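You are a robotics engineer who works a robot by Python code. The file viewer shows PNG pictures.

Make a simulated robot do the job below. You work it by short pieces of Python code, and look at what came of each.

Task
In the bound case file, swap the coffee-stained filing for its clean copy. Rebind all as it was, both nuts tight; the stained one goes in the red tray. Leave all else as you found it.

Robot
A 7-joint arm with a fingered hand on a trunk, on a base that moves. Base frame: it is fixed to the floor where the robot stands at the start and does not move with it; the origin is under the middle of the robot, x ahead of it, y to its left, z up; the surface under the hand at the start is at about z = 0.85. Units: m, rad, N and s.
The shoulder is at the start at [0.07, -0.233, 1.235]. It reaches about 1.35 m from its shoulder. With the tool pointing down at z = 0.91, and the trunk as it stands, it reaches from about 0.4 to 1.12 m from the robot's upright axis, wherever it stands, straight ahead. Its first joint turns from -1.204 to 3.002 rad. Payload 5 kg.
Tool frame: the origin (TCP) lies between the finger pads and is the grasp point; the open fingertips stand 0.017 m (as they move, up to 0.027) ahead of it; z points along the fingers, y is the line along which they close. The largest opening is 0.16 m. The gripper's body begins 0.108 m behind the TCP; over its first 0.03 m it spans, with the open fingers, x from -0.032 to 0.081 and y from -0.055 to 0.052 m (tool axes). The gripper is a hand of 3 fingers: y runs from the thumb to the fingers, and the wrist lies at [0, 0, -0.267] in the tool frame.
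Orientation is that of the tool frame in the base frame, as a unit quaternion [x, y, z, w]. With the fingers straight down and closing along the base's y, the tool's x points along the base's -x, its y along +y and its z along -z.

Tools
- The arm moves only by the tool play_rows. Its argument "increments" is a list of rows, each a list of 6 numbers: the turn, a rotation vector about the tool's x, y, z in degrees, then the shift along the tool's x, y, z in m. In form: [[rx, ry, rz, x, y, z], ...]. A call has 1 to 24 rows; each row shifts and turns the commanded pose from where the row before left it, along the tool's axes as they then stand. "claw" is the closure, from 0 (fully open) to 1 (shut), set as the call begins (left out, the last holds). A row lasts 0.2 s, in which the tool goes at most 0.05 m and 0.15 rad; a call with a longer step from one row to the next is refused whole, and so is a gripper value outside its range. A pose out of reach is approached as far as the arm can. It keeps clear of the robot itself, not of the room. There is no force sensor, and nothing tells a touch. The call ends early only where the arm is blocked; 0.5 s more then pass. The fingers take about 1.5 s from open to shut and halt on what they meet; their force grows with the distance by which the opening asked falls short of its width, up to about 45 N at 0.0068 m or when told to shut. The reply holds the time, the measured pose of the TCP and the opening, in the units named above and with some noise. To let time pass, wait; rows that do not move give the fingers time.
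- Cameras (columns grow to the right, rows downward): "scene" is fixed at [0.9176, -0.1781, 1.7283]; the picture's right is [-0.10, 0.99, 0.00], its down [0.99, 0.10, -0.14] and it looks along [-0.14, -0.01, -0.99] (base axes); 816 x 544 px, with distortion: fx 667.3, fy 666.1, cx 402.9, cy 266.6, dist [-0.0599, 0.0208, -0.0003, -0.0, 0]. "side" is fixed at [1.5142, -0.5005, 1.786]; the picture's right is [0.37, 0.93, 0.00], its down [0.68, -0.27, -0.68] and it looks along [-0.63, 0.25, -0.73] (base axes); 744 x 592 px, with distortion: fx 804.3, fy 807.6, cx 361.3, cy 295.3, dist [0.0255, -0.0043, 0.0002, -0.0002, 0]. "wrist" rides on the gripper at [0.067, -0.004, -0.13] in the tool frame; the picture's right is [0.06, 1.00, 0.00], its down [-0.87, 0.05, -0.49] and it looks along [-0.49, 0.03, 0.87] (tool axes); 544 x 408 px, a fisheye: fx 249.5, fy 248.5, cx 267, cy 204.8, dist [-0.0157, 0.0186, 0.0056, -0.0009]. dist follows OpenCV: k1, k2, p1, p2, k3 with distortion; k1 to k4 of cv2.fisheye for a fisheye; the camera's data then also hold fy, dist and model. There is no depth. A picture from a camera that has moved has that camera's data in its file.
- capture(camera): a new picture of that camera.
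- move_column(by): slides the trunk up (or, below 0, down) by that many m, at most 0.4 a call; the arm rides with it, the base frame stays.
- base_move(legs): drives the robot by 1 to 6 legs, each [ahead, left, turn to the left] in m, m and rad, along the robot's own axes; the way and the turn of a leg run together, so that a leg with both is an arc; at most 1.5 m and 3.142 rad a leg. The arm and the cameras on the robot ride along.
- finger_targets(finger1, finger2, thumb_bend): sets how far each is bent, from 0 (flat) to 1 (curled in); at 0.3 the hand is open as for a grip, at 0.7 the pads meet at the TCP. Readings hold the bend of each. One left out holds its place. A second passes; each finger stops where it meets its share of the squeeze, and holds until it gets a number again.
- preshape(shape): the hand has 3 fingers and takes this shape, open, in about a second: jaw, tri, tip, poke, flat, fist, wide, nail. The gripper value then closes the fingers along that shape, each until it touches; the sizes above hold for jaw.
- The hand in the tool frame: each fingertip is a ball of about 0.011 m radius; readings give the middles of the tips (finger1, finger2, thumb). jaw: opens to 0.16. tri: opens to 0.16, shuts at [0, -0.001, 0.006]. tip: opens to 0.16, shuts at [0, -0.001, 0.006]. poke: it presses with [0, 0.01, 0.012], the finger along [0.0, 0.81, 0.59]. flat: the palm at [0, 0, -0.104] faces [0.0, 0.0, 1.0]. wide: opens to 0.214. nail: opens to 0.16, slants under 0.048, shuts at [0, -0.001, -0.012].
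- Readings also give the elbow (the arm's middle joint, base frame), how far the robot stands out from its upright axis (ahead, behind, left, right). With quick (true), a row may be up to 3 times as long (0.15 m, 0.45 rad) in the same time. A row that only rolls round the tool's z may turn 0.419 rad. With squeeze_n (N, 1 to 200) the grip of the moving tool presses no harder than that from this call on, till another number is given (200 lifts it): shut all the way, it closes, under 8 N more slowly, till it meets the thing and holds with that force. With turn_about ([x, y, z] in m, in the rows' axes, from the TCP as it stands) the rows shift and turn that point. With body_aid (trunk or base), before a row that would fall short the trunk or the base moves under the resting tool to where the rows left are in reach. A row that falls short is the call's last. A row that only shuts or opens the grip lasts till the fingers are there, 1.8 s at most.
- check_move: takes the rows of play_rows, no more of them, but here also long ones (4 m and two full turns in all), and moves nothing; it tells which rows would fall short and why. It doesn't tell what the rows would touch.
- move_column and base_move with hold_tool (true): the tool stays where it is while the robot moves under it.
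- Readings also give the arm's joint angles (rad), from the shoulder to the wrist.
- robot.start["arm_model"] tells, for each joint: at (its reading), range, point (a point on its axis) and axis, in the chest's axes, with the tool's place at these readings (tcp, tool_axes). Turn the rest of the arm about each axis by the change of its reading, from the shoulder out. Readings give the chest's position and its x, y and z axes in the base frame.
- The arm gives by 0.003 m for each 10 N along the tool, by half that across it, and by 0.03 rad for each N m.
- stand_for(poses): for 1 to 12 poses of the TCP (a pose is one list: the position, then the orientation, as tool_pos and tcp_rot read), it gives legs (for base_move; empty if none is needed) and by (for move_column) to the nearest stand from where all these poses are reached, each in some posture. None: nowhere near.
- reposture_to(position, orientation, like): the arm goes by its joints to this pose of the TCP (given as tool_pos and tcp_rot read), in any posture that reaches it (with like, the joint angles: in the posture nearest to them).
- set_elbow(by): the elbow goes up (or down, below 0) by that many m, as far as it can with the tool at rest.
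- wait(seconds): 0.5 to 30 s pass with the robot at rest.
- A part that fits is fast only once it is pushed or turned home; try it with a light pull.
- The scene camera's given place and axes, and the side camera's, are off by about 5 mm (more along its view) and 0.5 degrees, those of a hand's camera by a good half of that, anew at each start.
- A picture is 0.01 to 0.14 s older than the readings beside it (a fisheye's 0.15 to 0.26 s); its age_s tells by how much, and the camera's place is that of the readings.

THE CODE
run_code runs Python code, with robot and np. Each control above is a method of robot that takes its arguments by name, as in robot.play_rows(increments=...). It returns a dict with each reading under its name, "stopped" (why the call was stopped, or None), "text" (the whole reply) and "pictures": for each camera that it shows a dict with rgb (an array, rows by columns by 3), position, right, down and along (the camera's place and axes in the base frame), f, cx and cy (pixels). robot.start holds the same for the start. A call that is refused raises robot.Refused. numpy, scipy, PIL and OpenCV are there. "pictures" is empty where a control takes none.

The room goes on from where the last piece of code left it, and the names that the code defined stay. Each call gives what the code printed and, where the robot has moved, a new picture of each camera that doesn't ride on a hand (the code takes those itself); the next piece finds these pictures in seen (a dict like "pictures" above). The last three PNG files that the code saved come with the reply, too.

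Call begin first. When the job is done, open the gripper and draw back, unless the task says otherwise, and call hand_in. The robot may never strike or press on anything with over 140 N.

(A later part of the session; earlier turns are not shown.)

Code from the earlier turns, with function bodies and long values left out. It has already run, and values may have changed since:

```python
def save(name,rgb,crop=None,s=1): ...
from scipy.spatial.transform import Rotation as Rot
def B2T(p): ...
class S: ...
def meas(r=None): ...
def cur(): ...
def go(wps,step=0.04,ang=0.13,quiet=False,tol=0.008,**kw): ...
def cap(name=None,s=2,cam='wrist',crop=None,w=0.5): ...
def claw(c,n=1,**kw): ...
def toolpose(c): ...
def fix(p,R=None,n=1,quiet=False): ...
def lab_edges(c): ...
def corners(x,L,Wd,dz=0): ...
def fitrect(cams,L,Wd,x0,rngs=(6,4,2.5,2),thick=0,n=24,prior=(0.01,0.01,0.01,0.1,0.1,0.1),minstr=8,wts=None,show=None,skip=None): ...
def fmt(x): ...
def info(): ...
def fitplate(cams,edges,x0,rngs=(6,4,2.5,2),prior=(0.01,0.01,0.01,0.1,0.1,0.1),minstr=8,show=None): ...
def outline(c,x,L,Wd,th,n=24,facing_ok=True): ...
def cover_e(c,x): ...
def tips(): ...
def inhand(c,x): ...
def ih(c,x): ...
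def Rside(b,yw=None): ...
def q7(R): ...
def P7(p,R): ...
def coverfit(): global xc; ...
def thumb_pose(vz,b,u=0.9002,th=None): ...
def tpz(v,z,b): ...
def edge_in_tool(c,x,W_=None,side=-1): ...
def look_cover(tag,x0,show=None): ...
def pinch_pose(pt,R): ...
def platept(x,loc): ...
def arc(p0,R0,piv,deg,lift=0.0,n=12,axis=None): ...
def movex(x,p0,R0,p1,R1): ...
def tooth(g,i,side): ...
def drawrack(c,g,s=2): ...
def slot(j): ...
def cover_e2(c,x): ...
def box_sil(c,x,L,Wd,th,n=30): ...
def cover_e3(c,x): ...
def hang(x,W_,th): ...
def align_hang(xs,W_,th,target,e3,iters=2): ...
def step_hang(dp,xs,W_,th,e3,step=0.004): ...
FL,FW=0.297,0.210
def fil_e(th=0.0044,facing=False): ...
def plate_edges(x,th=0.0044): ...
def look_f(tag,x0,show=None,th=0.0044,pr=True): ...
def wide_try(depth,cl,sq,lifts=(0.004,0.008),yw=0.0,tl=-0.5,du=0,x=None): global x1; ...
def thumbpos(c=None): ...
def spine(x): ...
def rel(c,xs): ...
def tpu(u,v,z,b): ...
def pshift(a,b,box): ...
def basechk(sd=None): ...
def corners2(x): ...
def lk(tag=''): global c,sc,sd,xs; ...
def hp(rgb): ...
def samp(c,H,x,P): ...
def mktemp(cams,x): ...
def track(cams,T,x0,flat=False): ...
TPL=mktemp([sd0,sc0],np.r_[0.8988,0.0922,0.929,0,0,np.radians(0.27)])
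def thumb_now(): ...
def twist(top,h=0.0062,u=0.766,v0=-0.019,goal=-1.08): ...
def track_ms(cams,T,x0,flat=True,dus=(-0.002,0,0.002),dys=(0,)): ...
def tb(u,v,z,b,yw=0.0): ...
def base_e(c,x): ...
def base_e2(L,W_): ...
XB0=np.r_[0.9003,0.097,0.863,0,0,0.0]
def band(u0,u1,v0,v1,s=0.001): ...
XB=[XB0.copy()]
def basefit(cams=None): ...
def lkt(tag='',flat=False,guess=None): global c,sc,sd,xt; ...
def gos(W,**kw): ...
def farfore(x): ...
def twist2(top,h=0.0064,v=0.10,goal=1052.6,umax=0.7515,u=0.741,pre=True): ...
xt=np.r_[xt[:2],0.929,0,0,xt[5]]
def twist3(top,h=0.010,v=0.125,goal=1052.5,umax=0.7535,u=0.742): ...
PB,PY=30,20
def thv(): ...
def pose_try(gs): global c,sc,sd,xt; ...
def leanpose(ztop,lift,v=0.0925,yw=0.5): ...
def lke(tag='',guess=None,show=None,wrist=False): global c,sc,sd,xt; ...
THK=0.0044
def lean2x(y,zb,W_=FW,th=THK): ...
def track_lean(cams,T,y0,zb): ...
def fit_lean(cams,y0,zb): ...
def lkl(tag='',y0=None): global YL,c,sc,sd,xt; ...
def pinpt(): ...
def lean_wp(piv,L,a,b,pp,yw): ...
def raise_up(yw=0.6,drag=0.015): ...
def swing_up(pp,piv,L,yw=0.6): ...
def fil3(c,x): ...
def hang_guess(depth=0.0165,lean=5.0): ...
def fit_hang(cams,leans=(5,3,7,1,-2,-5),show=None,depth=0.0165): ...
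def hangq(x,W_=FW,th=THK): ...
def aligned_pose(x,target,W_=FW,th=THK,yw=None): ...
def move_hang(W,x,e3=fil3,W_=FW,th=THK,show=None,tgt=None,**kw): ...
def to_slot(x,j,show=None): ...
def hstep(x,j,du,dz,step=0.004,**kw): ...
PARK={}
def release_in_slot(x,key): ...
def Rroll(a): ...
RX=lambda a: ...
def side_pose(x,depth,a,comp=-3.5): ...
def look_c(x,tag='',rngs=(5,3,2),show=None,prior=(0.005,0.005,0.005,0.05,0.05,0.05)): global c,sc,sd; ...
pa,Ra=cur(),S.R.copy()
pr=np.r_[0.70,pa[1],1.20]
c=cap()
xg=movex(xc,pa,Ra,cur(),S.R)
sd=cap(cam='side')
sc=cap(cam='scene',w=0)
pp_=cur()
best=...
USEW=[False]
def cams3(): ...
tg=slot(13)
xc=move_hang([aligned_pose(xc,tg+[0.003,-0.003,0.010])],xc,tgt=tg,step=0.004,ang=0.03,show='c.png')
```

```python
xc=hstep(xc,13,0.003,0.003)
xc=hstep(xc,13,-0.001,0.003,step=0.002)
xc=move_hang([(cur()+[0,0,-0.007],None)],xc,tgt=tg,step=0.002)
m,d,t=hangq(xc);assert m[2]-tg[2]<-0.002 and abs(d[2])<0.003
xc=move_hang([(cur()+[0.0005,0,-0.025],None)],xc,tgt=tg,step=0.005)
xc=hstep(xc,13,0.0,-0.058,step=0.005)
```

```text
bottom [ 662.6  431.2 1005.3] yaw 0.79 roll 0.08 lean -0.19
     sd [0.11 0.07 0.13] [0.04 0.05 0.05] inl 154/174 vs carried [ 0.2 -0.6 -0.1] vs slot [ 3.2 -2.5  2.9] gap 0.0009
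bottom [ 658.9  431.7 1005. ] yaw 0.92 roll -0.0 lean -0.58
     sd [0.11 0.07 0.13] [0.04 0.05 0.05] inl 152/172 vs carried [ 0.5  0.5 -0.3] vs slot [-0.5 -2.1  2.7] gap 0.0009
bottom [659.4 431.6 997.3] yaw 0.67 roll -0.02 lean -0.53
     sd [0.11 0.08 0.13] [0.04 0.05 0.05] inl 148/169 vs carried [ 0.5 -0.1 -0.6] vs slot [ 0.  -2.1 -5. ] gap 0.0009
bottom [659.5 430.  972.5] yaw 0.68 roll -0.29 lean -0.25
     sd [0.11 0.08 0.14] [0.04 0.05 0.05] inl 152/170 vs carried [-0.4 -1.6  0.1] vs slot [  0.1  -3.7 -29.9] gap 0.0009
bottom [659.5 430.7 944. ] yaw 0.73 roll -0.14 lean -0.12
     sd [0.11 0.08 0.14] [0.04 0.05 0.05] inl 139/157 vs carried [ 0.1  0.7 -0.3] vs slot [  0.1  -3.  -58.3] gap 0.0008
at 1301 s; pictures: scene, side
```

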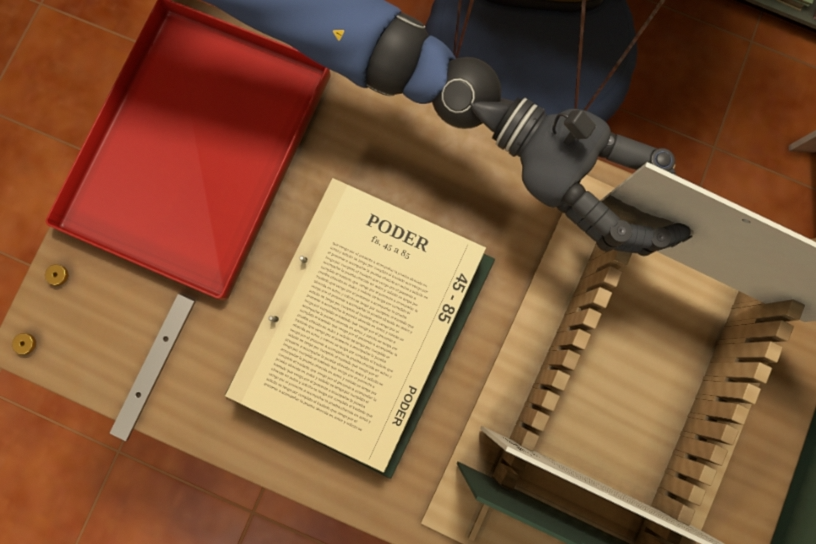

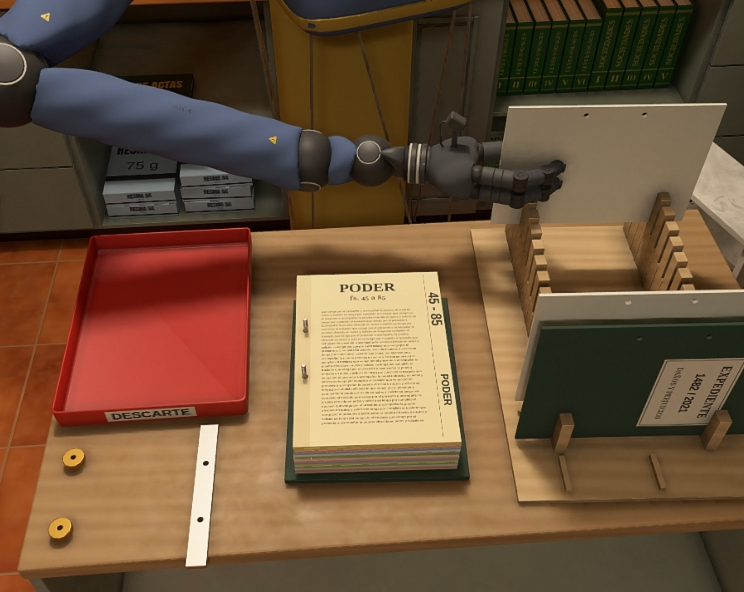

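```python
claw(0.82,3);p0=cur()
go([(p0+[0.001,-0.03,0.004],None),(p0+[0.002,-0.125,0.004],None)],step=0.01,quiet=True)
xc=look_c(xc,'released');PARK['clean']=dict(x=xc)
gos([(np.array([0.68,0.15,1.12]),Rroll(45)),(np.array([0.72,-0.05,1.12]),Rside(35,0)),(np.array([0.85,-0.10,1.06]),Rside(35,0))],step=0.035,quiet=True)
claw(0.86,2,squeeze_n=200)
def newtop(zg,x0=None,show='t.png'):
    global xt,TPL,sd,sc,TOP
    sd=cap(cam='side');sc=cap(cam='scene',w=0)
    x0=np.r_[0.8966,0.094,zg,0,0,np.radians(1.9)] if x0 is None else x0
    x=fitplate([sd,sc],fil_e(),x0,rngs=(3,2.5,2),prior=(0.003,0.003,0.003,0.001,0.001,0.03),show=show);print('top',fmt(x),info())
    xt=np.r_[x[:3],0,0,x[5]];TPL=mktemp([sd,sc],xt);TOP=xt[2];print('base',basefit([sd,sc]))
TPLS={1:TPL};TOPS={1:0.929}
newtop(0.9246)
```

```text
released  161/164 bottom [659.3 431.4 943.7] yaw 0.73 roll 0.03 lean 0.08
top pos [897.3  93.8 924.7] rot [-0.02  0.03  1.54] sd [0.06 0.04 0.13] [0.05 0.05 0.02] inl 216/216
base [-0.17  0.83  0.3 ]
at 1312 s; pictures: scene, side, t.png
```

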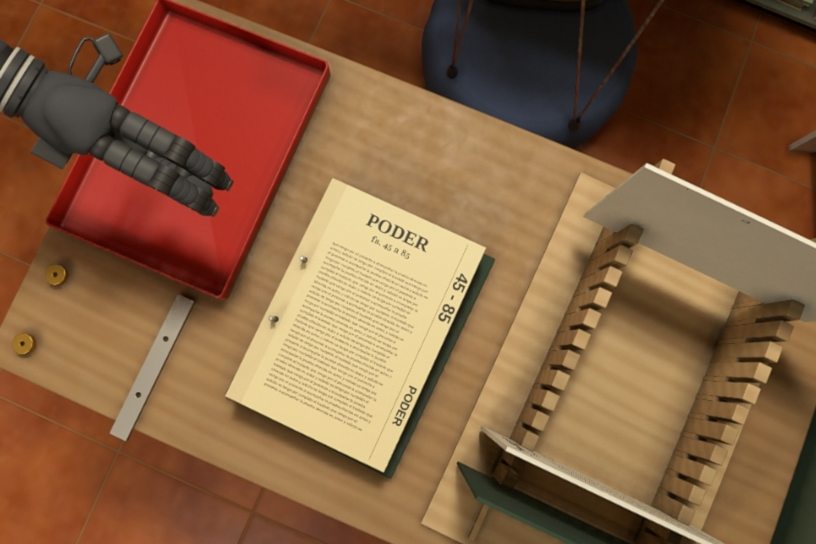

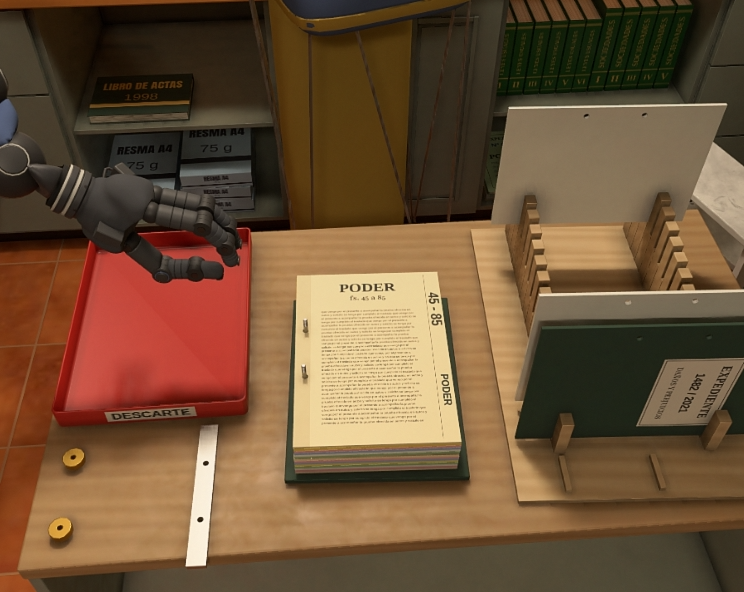

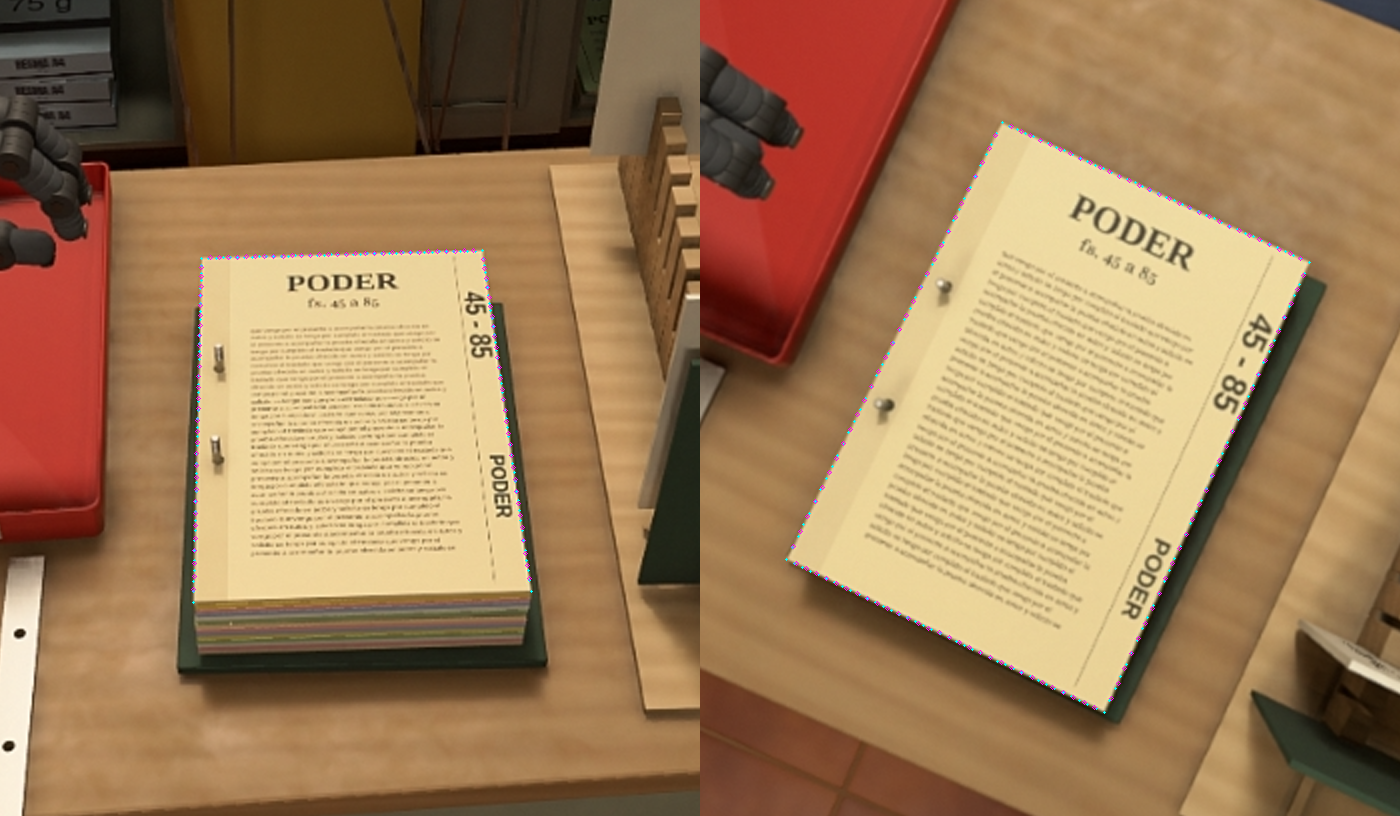

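```python
TH0=np.array([0,-0.0236,0.0048])
def lkf(tag=''):
    global xt,c,sd,sc
    c=cap();sd=cap(cam='side',w=0);sc=cap(cam='scene',w=0);x0=xt.copy()
    xt=track([sd,sc],TPL,x0,flat=True)
    if S.tq>0.65: xt=track_ms([sd,sc],TPL,x0,flat=True,dus=(0,0.002,-0.002,0.004,-0.004),dys=(0,-0.7,0.7))
    p,R=toolpose(c);p2,R2=meas();S.th=B2T((p+R@TH0+p2+R2@TH0)/2)
    print(tag,'thumb',np.round(S.th*1000,1),tips()[2][1:],'u',round(xt[0]*1000,1),'yaw',round(np.degrees(xt[5]),2),'far',round(farfore(xt),1),'q',round(S.tq,2),'base',basefit([sd,sc]))
def prep_lower(top):
    z1,z2=top-0.018,top-0.010
    gos([tb(1.06,-0.02,top+0.05,35,15),tb(1.075,0.07,top+0.02,PB,PY),tb(1.070,0.08,z1,PB,PY)],step=0.03,quiet=True)
    fix(*tb(1.065,0.08,z1,PB,PY),n=1,quiet=True)
    go([tb(1.054,0.08,z1,PB,PY)],step=0.003,quiet=True);lkf('mid low')
    go([tb(1.062,0.08,z1,PB,PY),tb(1.062,0.08,z2,PB,PY),tb(1.0545,0.08,z2,PB,PY)],step=0.004,quiet=True);lkf('mid high')
    go([tb(1.065,0.08,z2,PB,PY),tb(1.064,0.186,z1,PB,PY)],step=0.02,quiet=True)
    go([tb(1.051,0.186,z1,PB,PY)],step=0.003,quiet=True);lkf('fore low')
    go([tb(1.059,0.186,z1,PB,PY),tb(1.059,0.186,z2,PB,PY),tb(1.0512,0.186,z2,PB,PY)],step=0.004,quiet=True);lkf('fore high')
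    go([tb(1.072,0.186,z2,PB,PY)],step=0.006,quiet=True)
def twist4(top,h=0.0098,v=0.125,goal=1052.3,umax=0.7525,u=0.742,approach=True):
    if approach: gos([tb(1.072,0.17,top+0.05,35,15),tb(0.87,0.10,top+0.065,55,5),tb(0.728,v,top+0.045,70,0),tb(0.730,v,top+h,70,0)],step=0.03,quiet=True)
    fix(*tb(0.735,v,top+h,70,0),n=2,quiet=True);lkf('pre');stall=0;y0=farfore(xt)
    while u<umax:
        go([tb(u,v,top+h,70,0)],step=0.0015,quiet=True);lkf(round(u,4));y=farfore(xt)
        if y>goal: break
        u+=np.clip((goal+0.5-y)*0.0005,0.0008,0.003)
    go([tb(0.732,v,top+h+0.001,70,0)],step=0.004,quiet=True);lkf('done')
    save('sd.png',sd['rgb'],(270,420,490,500),7);save('w2.png',c['rgb'],(120,80,370,260),4)
TPLS[2]=TPL;TOPS[2]=TOP
prep_lower(TOP);twist4(TOP)
```

```text
mid low thumb [1056.4   80.5  907.3] [-22.7, 4.1] u 896.4 yaw 1.78 far 1042.0 q 0.36 base [-0.44  0.77  0.28]
mid high thumb [1056.7   81.4  915.7] [-22.7, 4.1] u 896.2 yaw 1.84 far 1041.7 q 0.34 base [-0.54  0.74  0.27]
fore low thumb [1052.9  186.9  906.1] [-22.7, 4.1] u 895.8 yaw 1.93 far 1041.1 q 0.42 base [-1.29  0.27  0.25]
fore high thumb [1052.6  186.9  914.9] [-22.7, 4.1] u 895.5 yaw 1.99 far 1040.7 q 0.41 base [-1.41  0.18  0.26]
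pre thumb [734.7 124.8 933.3] [-22.7, 4.1] u 895.7 yaw 1.89 far 1041.1 q 0.44 base [-1.42  0.24  0.27]
0.742 thumb [742.1 124.7 932.6] [-22.7, 4.1] u 897.7 yaw 1.64 far 1043.5 q 0.44 base [-1.4   0.25  0.28]
0.745 thumb [744.8 125.4 932.6] [-22.7, 4.1] u 899.9 yaw 0.3 far 1047.9 q 0.45 base [-1.38  0.16  0.28]
0.7475 thumb [745.6 124.9 932.7] [-23.6, 5.6] u 900.4 yaw -0.05 far 1049.0 q 0.45 base [-1.41  0.17  0.27]
0.7494 thumb [746.9 125.5 932.4] [-23.5, 4.5] u 901.8 yaw -0.91 far 1051.7 q 0.45 base [-1.4   0.22  0.24]
0.7502 thumb [747.1 125.4 932.5] [-23.5, 4.5] u 901.9 yaw -0.94 far 1051.9 q 0.45 base [-1.4   0.21  0.24]
0.751 thumb [747.3 124.2 932.7] [-22.8, 5.2] u 901.9 yaw -0.94 far 1051.9 q 0.45 base [-1.42  0.21  0.24]
0.7518 thumb [747.8 125.2 932.4] [-21.7, 3.6] u 901.9 yaw -0.95 far 1051.9 q 0.45 base [-1.4   0.22  0.24]
done thumb [731.7 123.9 933.5] [-24.1, 5.6] u 901.7 yaw -0.87 far 1051.6 q 0.42 base [-1.39  0.22  0.24]
at 1348 s; pictures: scene, side, sd.png, w2.png
```

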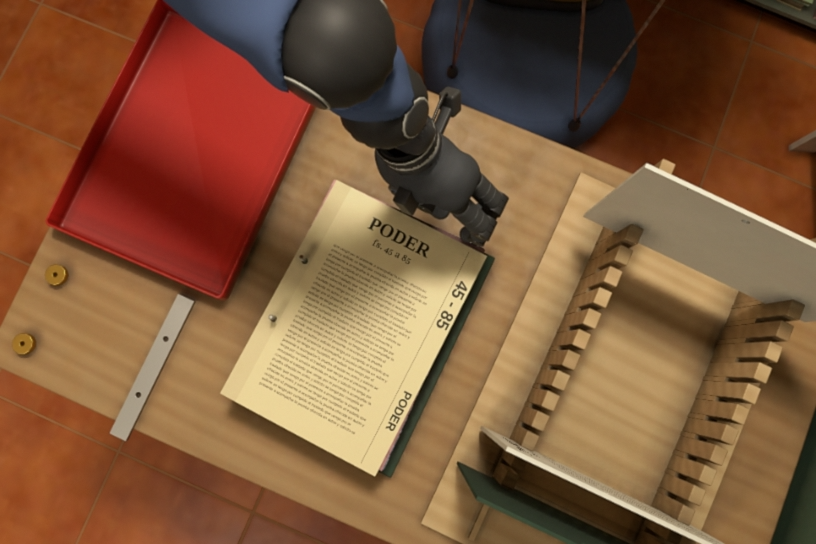

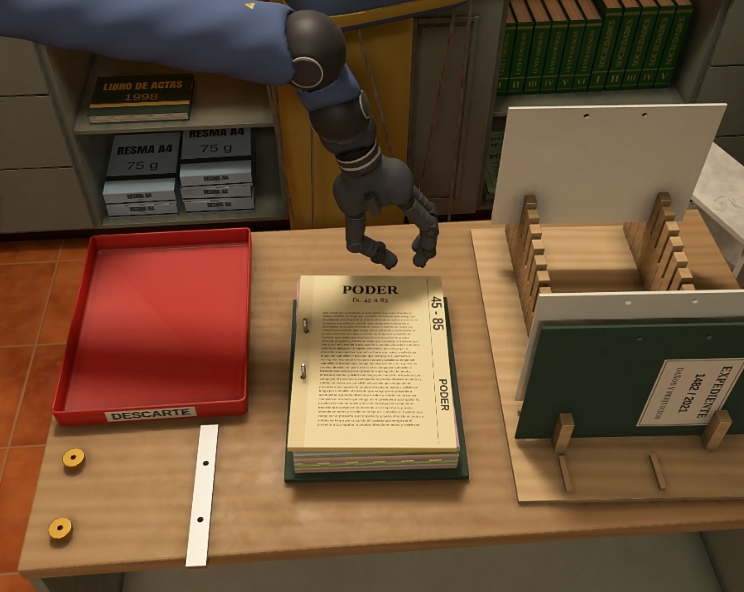

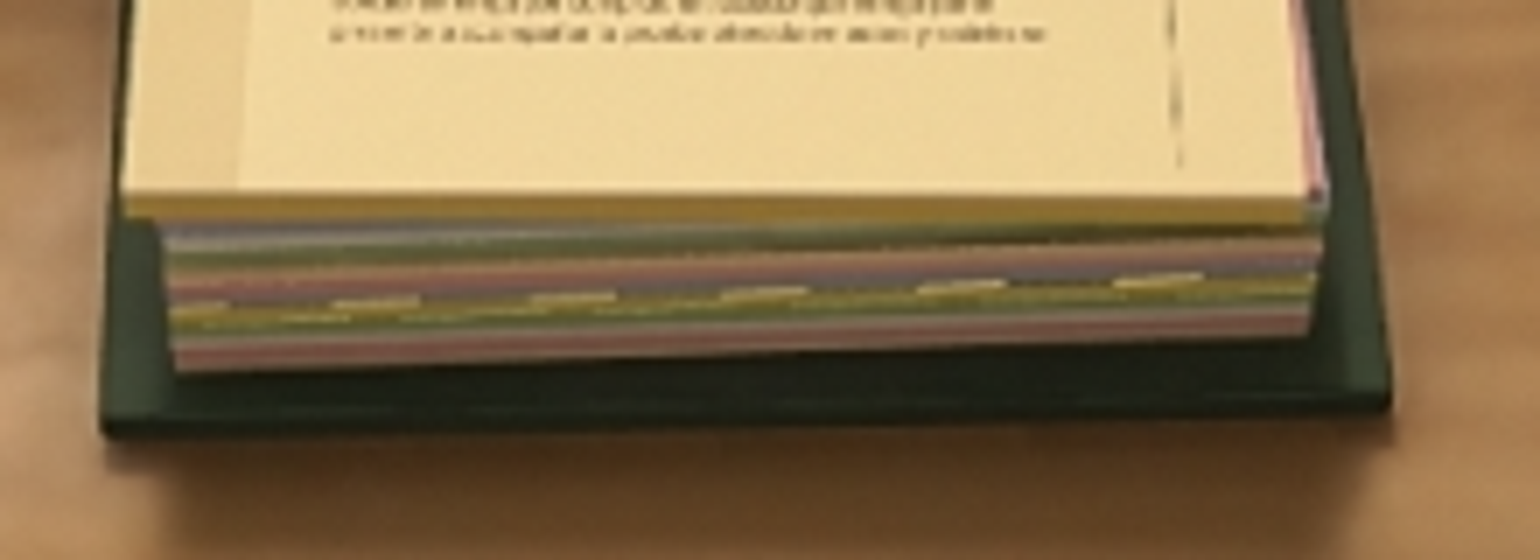

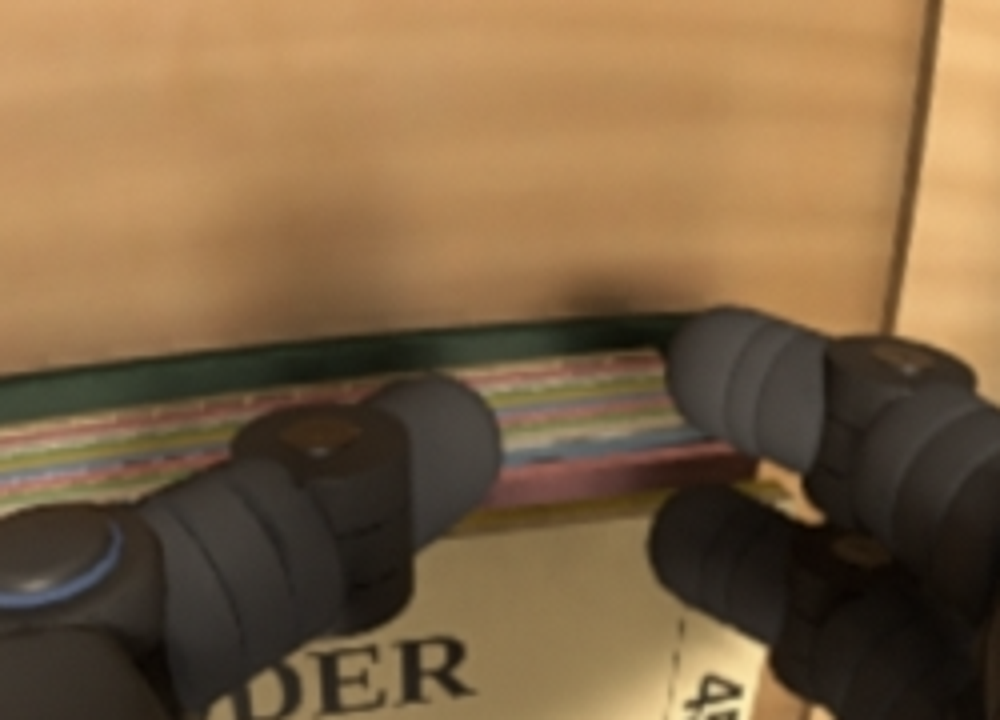

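```python
def bu():
    d=XB[0]-XB0;return d[0]+0.0001-(d[5]-np.radians(0.22))*0.09
def push_back(top,zs,mid=True):
    b=bu()
    if mid:
        gos([tb(1.075,0.08,top+0.03,PB,PY),tb(1.072,0.08,zs[0],PB,PY)],step=0.03,quiet=True)
        fix(*tb(1.068,0.08,zs[0],PB,PY),n=1,quiet=True)
        for z in zs:
            go([tb(1.066,0.08,z,PB,PY),tb(1.0555+b,0.08,z,PB,PY)],step=0.003,quiet=True);lkf('mid')
            go([tb(1.066,0.08,z,PB,PY)],step=0.006,quiet=True)
    go([tb(1.068,0.186,zs[0],PB,PY)],step=0.02,quiet=True)
    for z in zs:
        go([tb(1.064,0.186,z,PB,PY),tb(1.0527+b,0.186,z,PB,PY)],step=0.003,quiet=True);lkf('fore')
        go([tb(1.064,0.186,z,PB,PY)],step=0.006,quiet=True)
    go([tb(1.072,0.186,z,PB,PY)],step=0.006,quiet=True)
def twist5(top,h=0.0106,v=0.125,u=0.740,approach=True):
    b=bu();goal=1052.2+b*1000;umax=0.7515+b
    if approach: gos([tb(1.072,0.17,top+0.05,35,15),tb(0.87,0.10,top+0.065,55,5),tb(0.728,v,top+0.045,70,0),tb(0.726,v,top+h,70,0)],step=0.03,quiet=True)
    dz=0
    for uu in (0.731,0.734,0.7365):
        go([tb(uu+b,v,top+h+dz,70,0)],step=0.002,quiet=True);zv=thv()[2]/1000;zr=thumb_now()[2];e=0.6*zv+0.4*zr-(top+h);print('z vision',round(zv-top,4),'reading',round(zr-top,4));dz-=0.8*e
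    u+=b
    while u<umax:
        go([tb(u,v,top+h+dz,70,0)],step=0.0015,quiet=True);lkf(round(u,4));y=farfore(xt)
        if y>goal: break
        e=S.th[2]-(top+h)
        if abs(e)>0.0008: dz-=0.5*e
        u+=np.clip((goal+0.5-y)*0.0005,0.0008,0.003)
    go([tb(0.732,v,top+h+0.001,70,0)],step=0.004,quiet=True);lkf('done')
    save('sd.png',sd['rgb'],(270,420,490,500),7);save('w2.png',c['rgb'],(120,80,370,260),4)
gos([tb(0.73,0.125,TOP+0.05,70,0),tb(0.87,0.08,TOP+0.065,55,5),tb(1.05,0.08,TOP+0.055,35,15)],step=0.03,quiet=True)
push_back(TOP,[TOP-0.008]);twist5(TOP)
```

```text
mid thumb [1054.9   80.2  916.9] [-22.4, 5.4] u 896.0 yaw 0.5 far 1043.7 q 0.38 base [-2.72 -0.35  0.06]
fore thumb [1051.5  186.9  917.2] [-22.8, 6.4] u 895.0 yaw 1.1 far 1041.7 q 0.45 base [-2.73 -0.4   0.03]
z vision 0.0127 reading 0.0115
z vision 0.0112 reading 0.01
z vision 0.0111 reading 0.01
0.7377 thumb [736.2 125.6 934.9] [-23.5, 5.3] u 898.2 yaw 0.24 far 1046.3 q 0.43 base [-2.79 -0.35  0.07]
0.7397 thumb [738.2 125.7 934.4] [-23.5, 5.3] u 898.2 yaw 0.24 far 1046.3 q 0.43 base [-2.8  -0.35  0.07]
0.7418 thumb [740.1 125.7 935.2] [-23.5, 5.3] u 898.2 yaw 0.24 far 1046.3 q 0.43 base [-2.8  -0.35  0.07]
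0.7438 thumb [742.6 126.8 934.3] [-23.5, 5.3] u 898.2 yaw 0.24 far 1046.3 q 0.44 base [-2.8  -0.35  0.07]
0.7459 thumb [744.7 127.  935.6] [-23.0, 4.6] u 898.9 yaw -0.19 far 1047.7 q 0.44 base [-2.79 -0.34  0.06]
0.7472 thumb [745.9 126.4 935.2] [-23.2, 5.1] u 899.8 yaw -0.78 far 1049.5 q 0.45 base [-2.77 -0.31  0.04]
0.748 thumb [746.2 126.5 936.2] [-24.4, 4.9] u 900.3 yaw -1.1 far 1050.5 q 0.43 base [-2.76 -0.28  0.02]
done thumb [731.9 126.7 936.1] [-23.0, 5.2] u 900.2 yaw -1.08 far 1050.5 q 0.42 base [-2.75 -0.25  0.  ]
at 1384 s; pictures: scene, side, sd.png, w2.png
```

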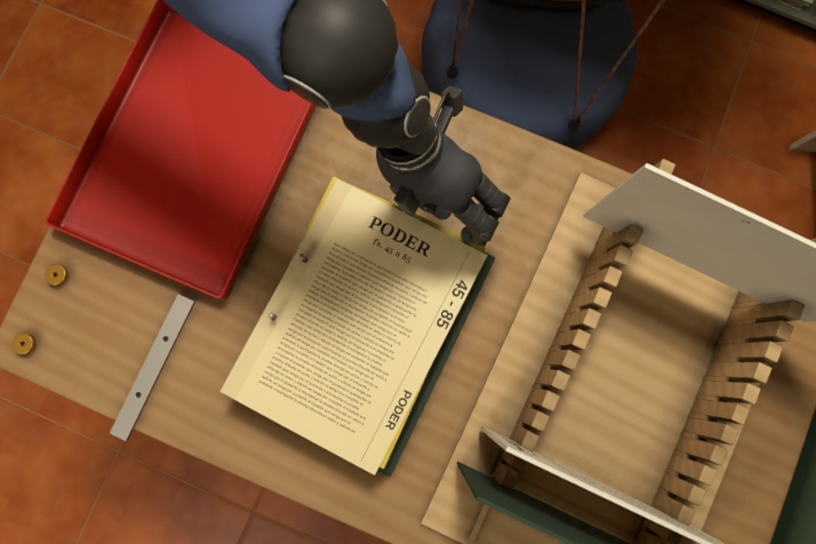

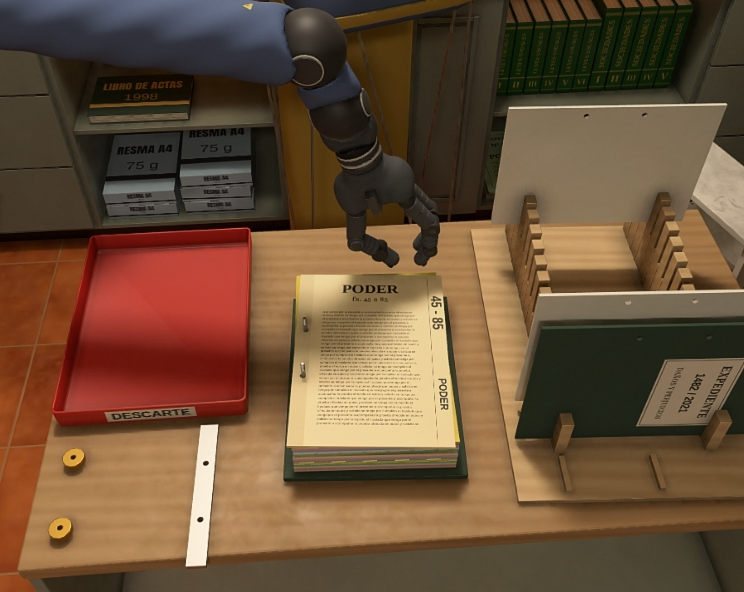

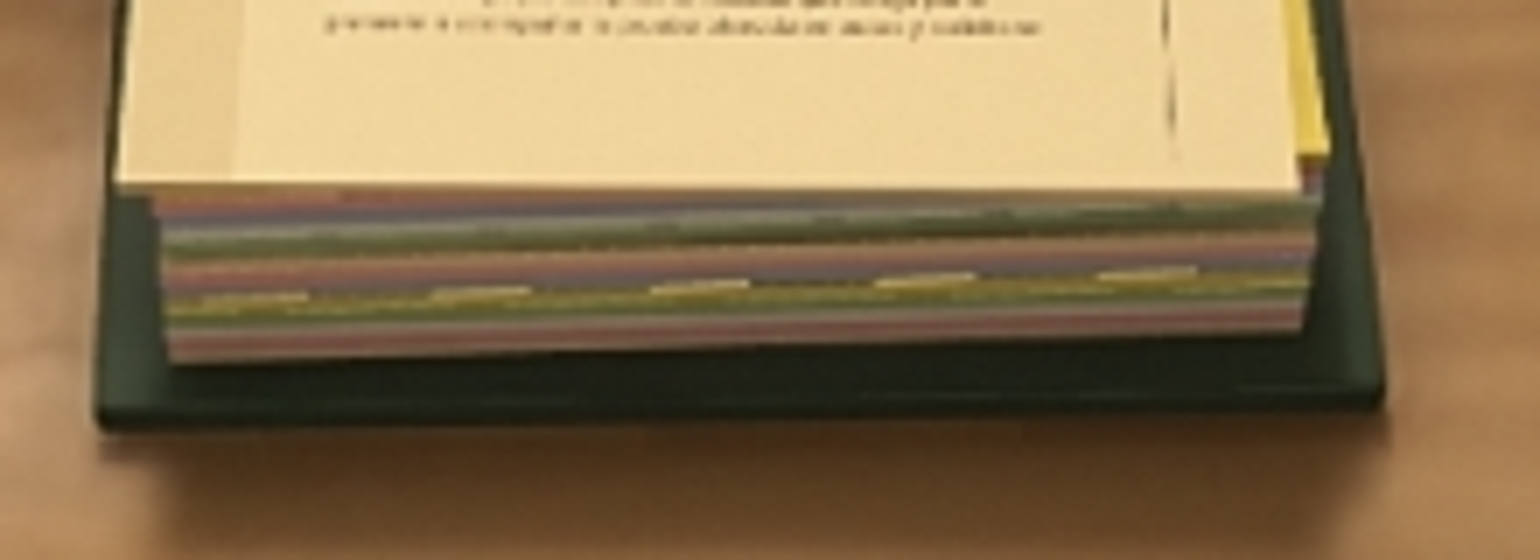

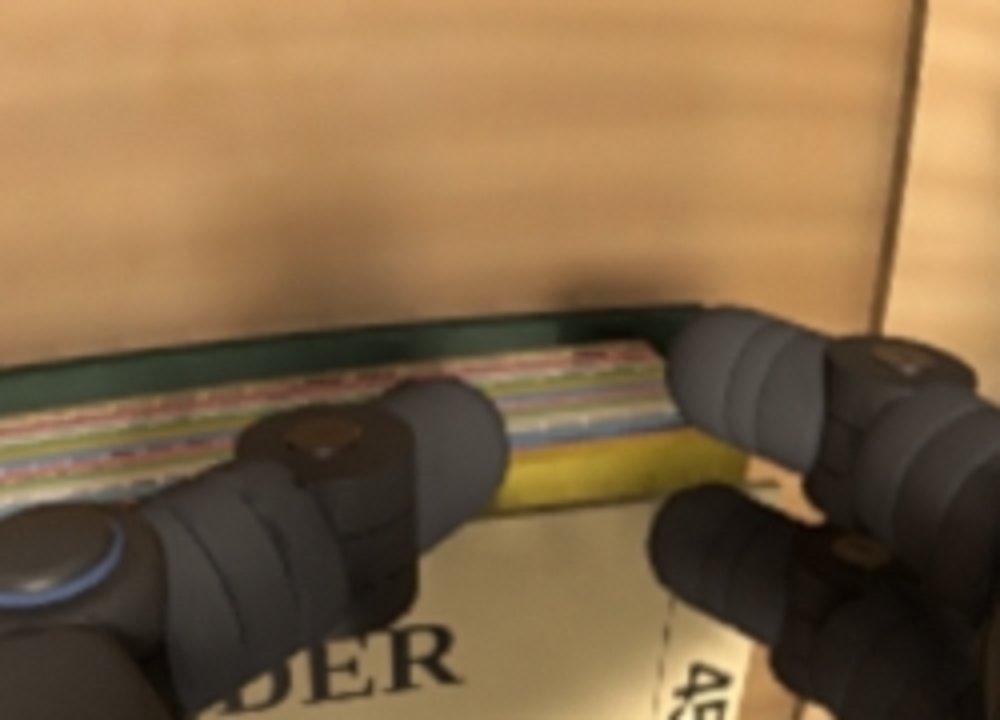

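```python
def lk6(tag,gs):
    global xt,c,sd,sc
    c=cap();sd=cap(cam='side',w=0);sc=cap(cam='scene',w=0);best=None
    for g in gs:
        x=track([sd,sc],TPL,g)
        if best is None or S.tq<best[0]: best=(S.tq,x)
        if S.tq<0.55: break
    xt=best[1];p,R=toolpose(c);p2,R2=meas();S.th=B2T((p+R@TH0+p2+R2@TH0)/2);S.tq=best[0]
    cs=[np.round(platept(xt,[a*0.1485,b*FW/2,0])*1000,1).tolist() for a,b in((-1,-1),(1,-1),(1,1))]
    print(tag,'thumb',np.round(S.th*1000,1),tips()[2][1:],'rot',np.round(np.degrees(xt[3:]),2),cs,'q',round(best[0],2),'base',basefit([sd,sc]))
def tiltu(x,top,lift,yw=None,du=0):
    a=np.arcsin(lift/FL);yw=x[5] if yw is None else np.radians(yw)
    uh=0.9003+bu()+du
    return np.r_[uh-0.091*np.sin(yw)-0.0004,x[1],top+lift/2,(Rot.from_rotvec([0,0,yw])*Rot.from_rotvec([0,-a,0])).as_rotvec()]
def corner_lift(top):
    b=bu();zb=top-THK;z0=zb-0.0135;vv=0.186+(XB[0]-XB0)[1]-0.001
    gos([tb(0.73,0.125,top+0.05,70,0),tb(0.87,0.08,top+0.065,55,5),tb(1.04,0.10,top+0.05,35,15),tb(1.076,0.17,top+0.02,PB,PY),tb(1.074,vv,z0,PB,PY)],step=0.03,quiet=True)
    fix(*tb(1.064+b,vv,z0,PB,PY),n=2,quiet=True)
    go([tb(1.056+b,vv,z0,PB,PY),tb(1.0525+b,vv,z0,PB,PY)],step=0.003,quiet=True);lkf('in')
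    assert farfore(xt)>1050.5+b*1000,'lost overhang'
    x0=xt.copy()
    go([tb(1.052+b,vv,zb+0.009,PB,PY),tb(1.051+b,vv,zb+0.0145,PB,PY),tb(1.045+b,vv-0.002,zb+0.0145,26,28),tb(1.039+b,vv-0.008,zb+0.014,23,34)],step=0.0035,ang=0.04,quiet=True)
    lk6('lifted',[tiltu(x0,top,l,yw,du) for l in (0.027,0.025,0.029) for yw,du in ((1.0,-0.001),(0.2,-0.001),(1.6,-0.001),(-0.5,0))]+[np.r_[x0[0]-0.006,x0[1:5],np.radians(1.7)]])
corner_lift(TOP)
```

```text
in thumb [1051.8  186.2  908.1] [-23.0, 5.2] u 899.6 yaw -0.79 far 1049.3 q 0.43 base [-2.74 -0.38 -0.03]
STOPPED/SHORT t: 1396.6
tool_pos: [1.0402, -0.1985, 0.9599]
tcp_rot: [-0.067, 0.844, 0.531, -0.034]
finger_gap: 0.0213
shape: jaw
bend: [0.64, 0.64, 0.65]
fingertips: [[0.0153, 0.0221, 0.0072], [-0.0145, 0.0214, 0.006], [0.0004, -0.023, 0.0052]]
joint angles: [1.48, 0.597, -1.909, 0.77, -0.939, 1.325, 0.304]
elbow: [0.6332, -0.44, 1.2978]
joints allow a turn about the tool's z of: [3.316, -5.411]
trunk travel left (down, up): [-0.745, 0.195]
robot x, y, heading: [0.0796, 0.081, -0.001]
stands out: [1.05, 0.28, 0.28, 0.615]
chest position: [0.0887, 0.0751, 1.3546]
chest axes: [[1.0, -0.0015, -0.0054], [0.0016, 1.0, 0.0046], [0.0054, -0.0046, 1.0]]
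stopped in row 16: the arm was blocked; the commanded pose is now the measured one
t 1396.6 T [1.0424 0.1867 0.9599] err mm [8.4 5.9 2. ] deg [-1.89 -2.1  -4.48] gap 0.0213 q [1.48, 0.597, -1.909, 0.77, -0.939, 1.325, 0.304] stop stopped in row 16: the arm was blocked; the commanded pose is now the measured one
Traceback (most recent call last):
  File "code141", line 24, in <module>
    corner_lift(TOP)
    ~~~~~~~~~~~^^^^^
  File "code141", line 22, in corner_lift
    go([tb(1.052+b,vv,zb+0.009,PB,PY),tb(1.051+b,vv,zb+0.0145,PB,PY),tb(1.045+b,vv-0.002,zb+0.0145,26,28),tb(1.039+b,vv-0.008,zb+0.014,23,34)],step=0.0035,ang=0.04,quiet=True)
    ~~^^^^^^^^^^^^^^^^^^^^^^^^^^^^^^^^^^^^^^^^^^^^^^^^^^^^^^^^^^^^^^^^^^^^^^^^^^^^^^^^^^^^^^^^^^^^^^^^^^^^^^^^^^^^^^^^^^^^^^^^^^^^^^^^^^^^^^^^^^^^^^^^^^^^^^^^^^^^^^^^^^^^^^^^^
  File "code10", line 10, in go
    print('STOPPED/SHORT',r['text']);status(r);S.p,S.R=meas(r);raise RuntimeError('move ended early')
                                                               ^^^^^^^^^^^^^^^^^^^^^^^^^^^^^^^^^^^^^^
RuntimeError: move ended early
at 1397 s; pictures: scene, side
```

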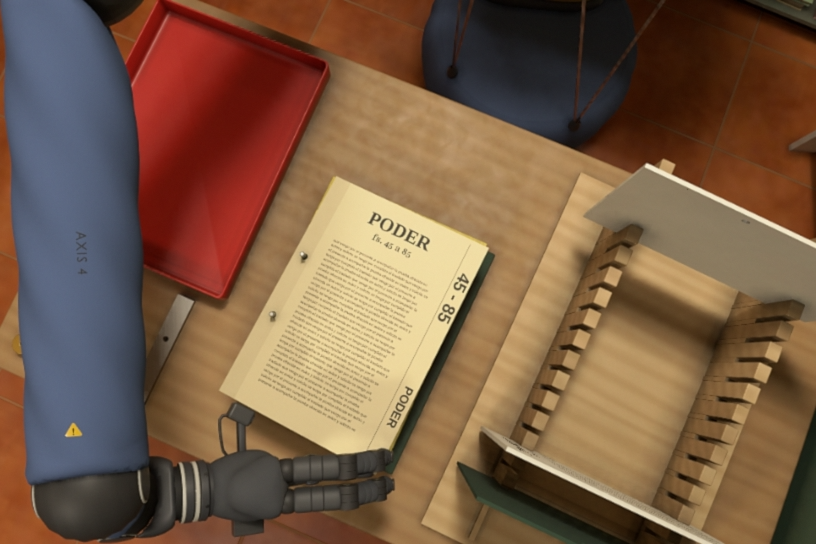

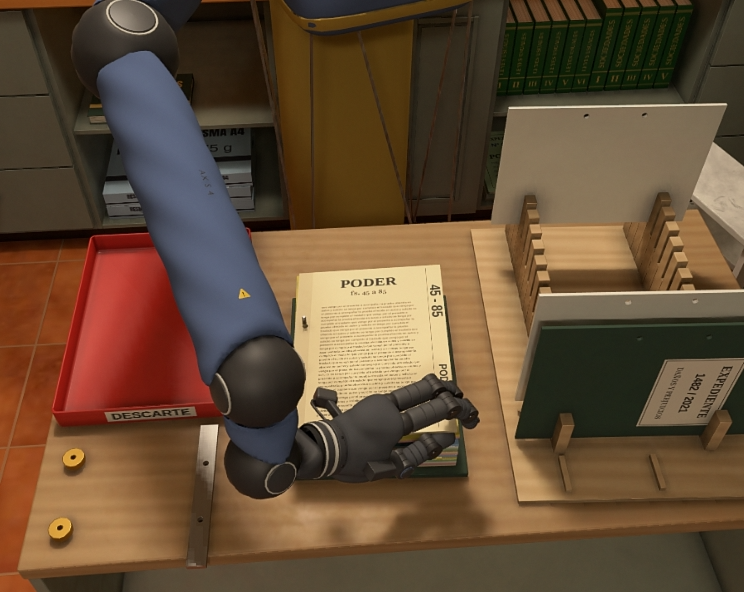

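```python
x0=xt.copy()
def leanf(x,top,lift,yw):
    a=np.arcsin(lift/FW);return np.r_[0.9003+bu()-0.091*np.sin(np.radians(yw)),x[1],top+lift/2,(Rot.from_rotvec([0,0,np.radians(yw)])*Rot.from_rotvec([a,0,0])).as_rotvec()]
lk6('now',[leanf(x0,TOP,l,yw) for l in (0.027,0.024,0.03) for yw in (0,1,-0.8)]+[tiltu(x0,TOP,l,yw,-0.001) for l in (0.027,0.025,0.029) for yw in (0,1,-0.8)])
save('w.png',c['rgb'],None,2);save('sd.png',np.clip(sd['rgb']*1.5,0,255).astype(np.uint8),(200,330,500,510),5)
print([ (j['range']) for j in robot.start['arm_model']['joints']] if 'joints' in robot.start['arm_model'] else robot.start['arm_model'])
```

```text
now thumb [1046.6  182.3  936.5] [-23.0, 5.2] rot [ 5.02 -2.2  -0.36] [[747.6, -11.9, 924.9], [1044.4, -14.3, 936.2], [1045.4, 194.9, 954.6]] q 0.4 base [-5.22 -0.54  0.15]
{'at': [2.13628, 0.75416, -1.91428, 1.98776, -1.46206, 0.38764, 1.18421], 'range': [[-1.15192, 2.96706], [-0.40143, 2.56563], [-2.56563, 2.56563], [0.03491, 2.51327], [-1.46608, 1.46608], [-2.00713, 2.00713], [-3.00197, 3.00197]], 'point': [[0.0648, -0.1402, 0.0014], [0.0648, -0.2281, 0.0018], [0.1682, -0.3432, 0.0685], [0.4368, -0.5859, 0.2264], [0.6446, -0.2153, 0.1968], [0.6782, -0.2294, 0.1099], [0.6786, -0.2298, 0.0549]], 'axis': [[0.0, -1.0, 0.0041], [0.5393, -0.0035, -0.8421], [0.6137, -0.6831, 0.3959], [-0.3137, 0.2492, 0.9162], [0.8546, -0.3466, 0.3868], [0.3774, 0.926, -0.0041], [0.0074, -0.0074, -0.9999]], 'slides': [False, False, False, False, False, False, False], 'tcp': [0.6802, -0.2314, -0.1568], 'tool_axes': [[-1.0, 0.0004, -0.0074], [0.0005, 1.0, -0.0074], [0.0074, -0.0074, -0.9999]]}
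at 1397 s; pictures: scene, side, w.png, sd.png
```

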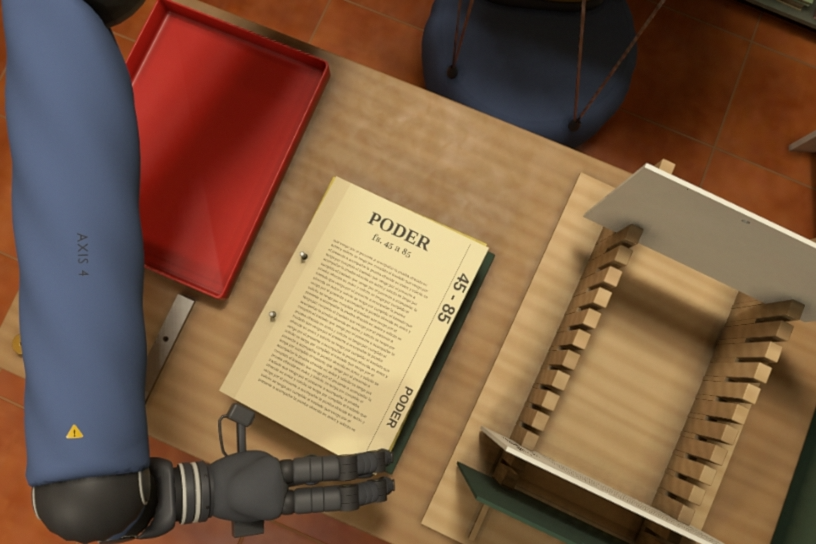

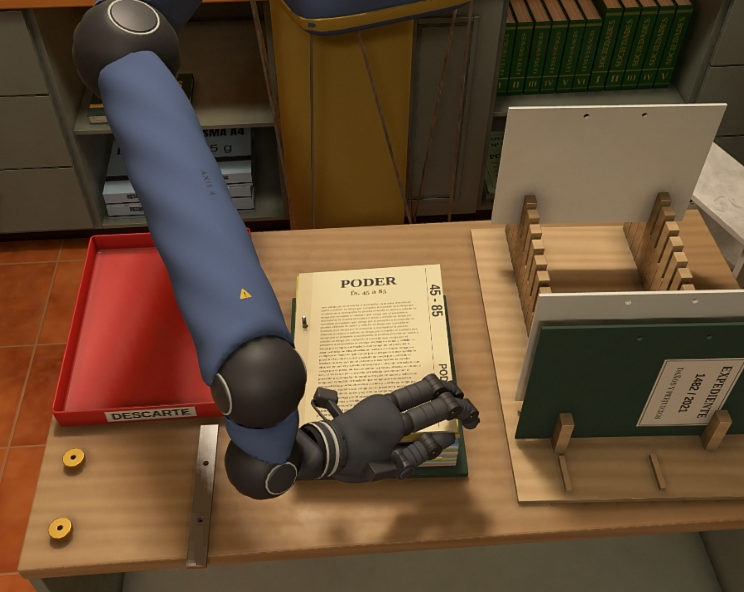

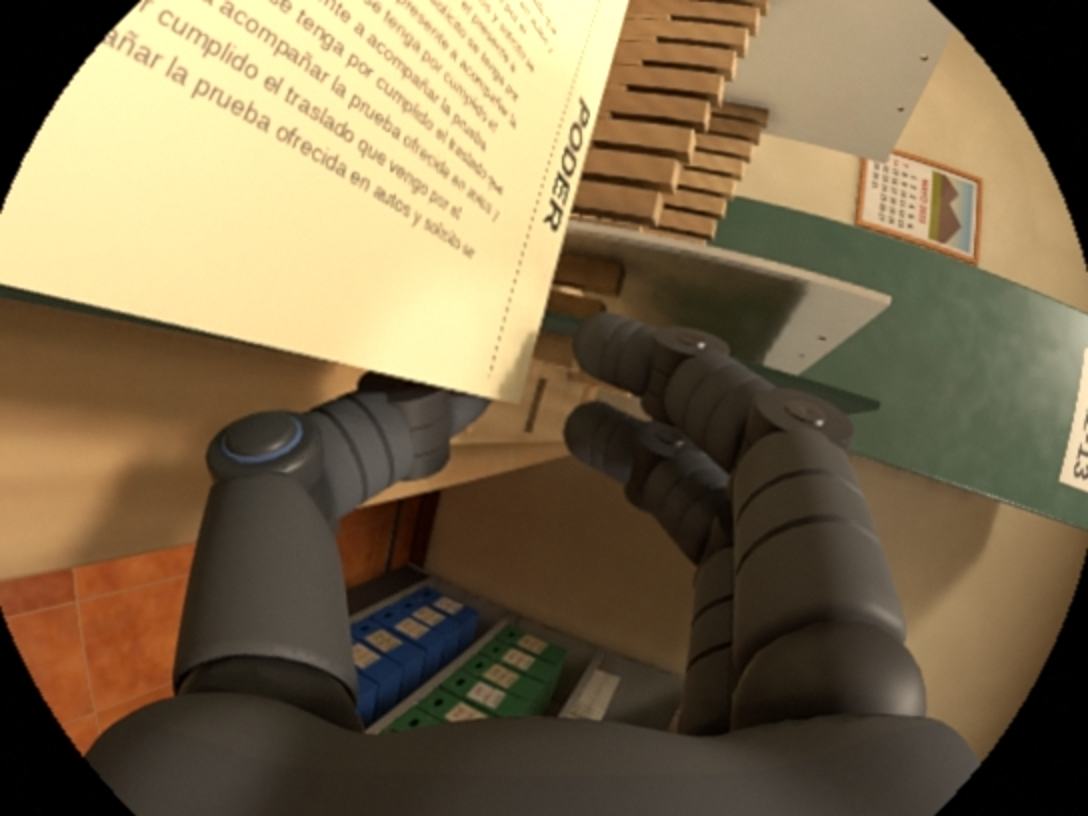

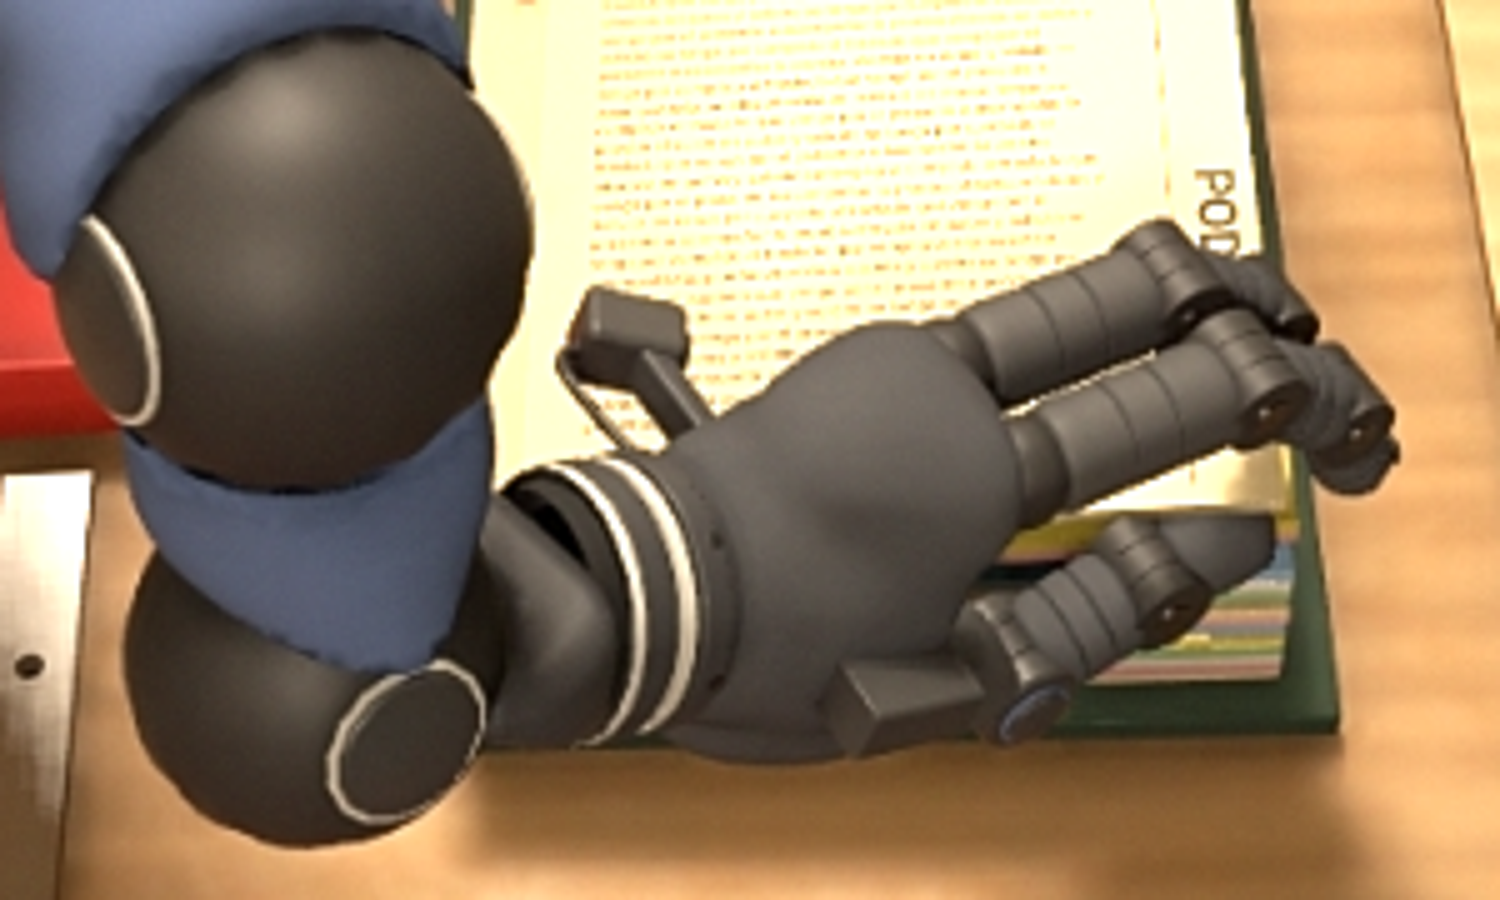

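```python
zb=TOP-THK
go([tb(1.0472,0.183,0.933,PB,PY),tb(1.0478,0.184,zb-0.013,PB,PY)],step=0.0025,ang=0.04,quiet=True)
lk6('down',[np.r_[0.9003+bu()-0.091*np.sin(np.radians(yw))+du,0.0925,TOP,0,0,np.radians(yw)] for yw in (-0.8,0,1,1.7) for du in (0,0.001,-0.001)])
go([tb(1.072,0.184,zb-0.013,PB,PY),tb(1.075,0.10,TOP+0.04,35,15),tb(1.05,-0.05,TOP+0.06,35,10)],step=0.012,quiet=True)
xt=np.r_[xt[:2],TOP,0,0,xt[5]];lkf('away');save('sd.png',sd['rgb'],(270,420,490,500),7)
```

```text
down thumb [1048.8  184.3  914. ] [-18.2, 3.2] rot [-0.11 -1.99 -0.01] [[748.4, -12.9, 924.9], [1045.3, -12.9, 935.3], [1045.3, 197.1, 934.9]] q 0.41 base [-5.   -0.85  0.4 ]
away thumb [1050.6  -50.   984.5] [-23.5, 5.0] u 897.5 yaw -0.37 far 1046.6 q 0.34 base [-5.04 -0.86  0.42]
at 1408 s; pictures: scene, side, sd.png
```

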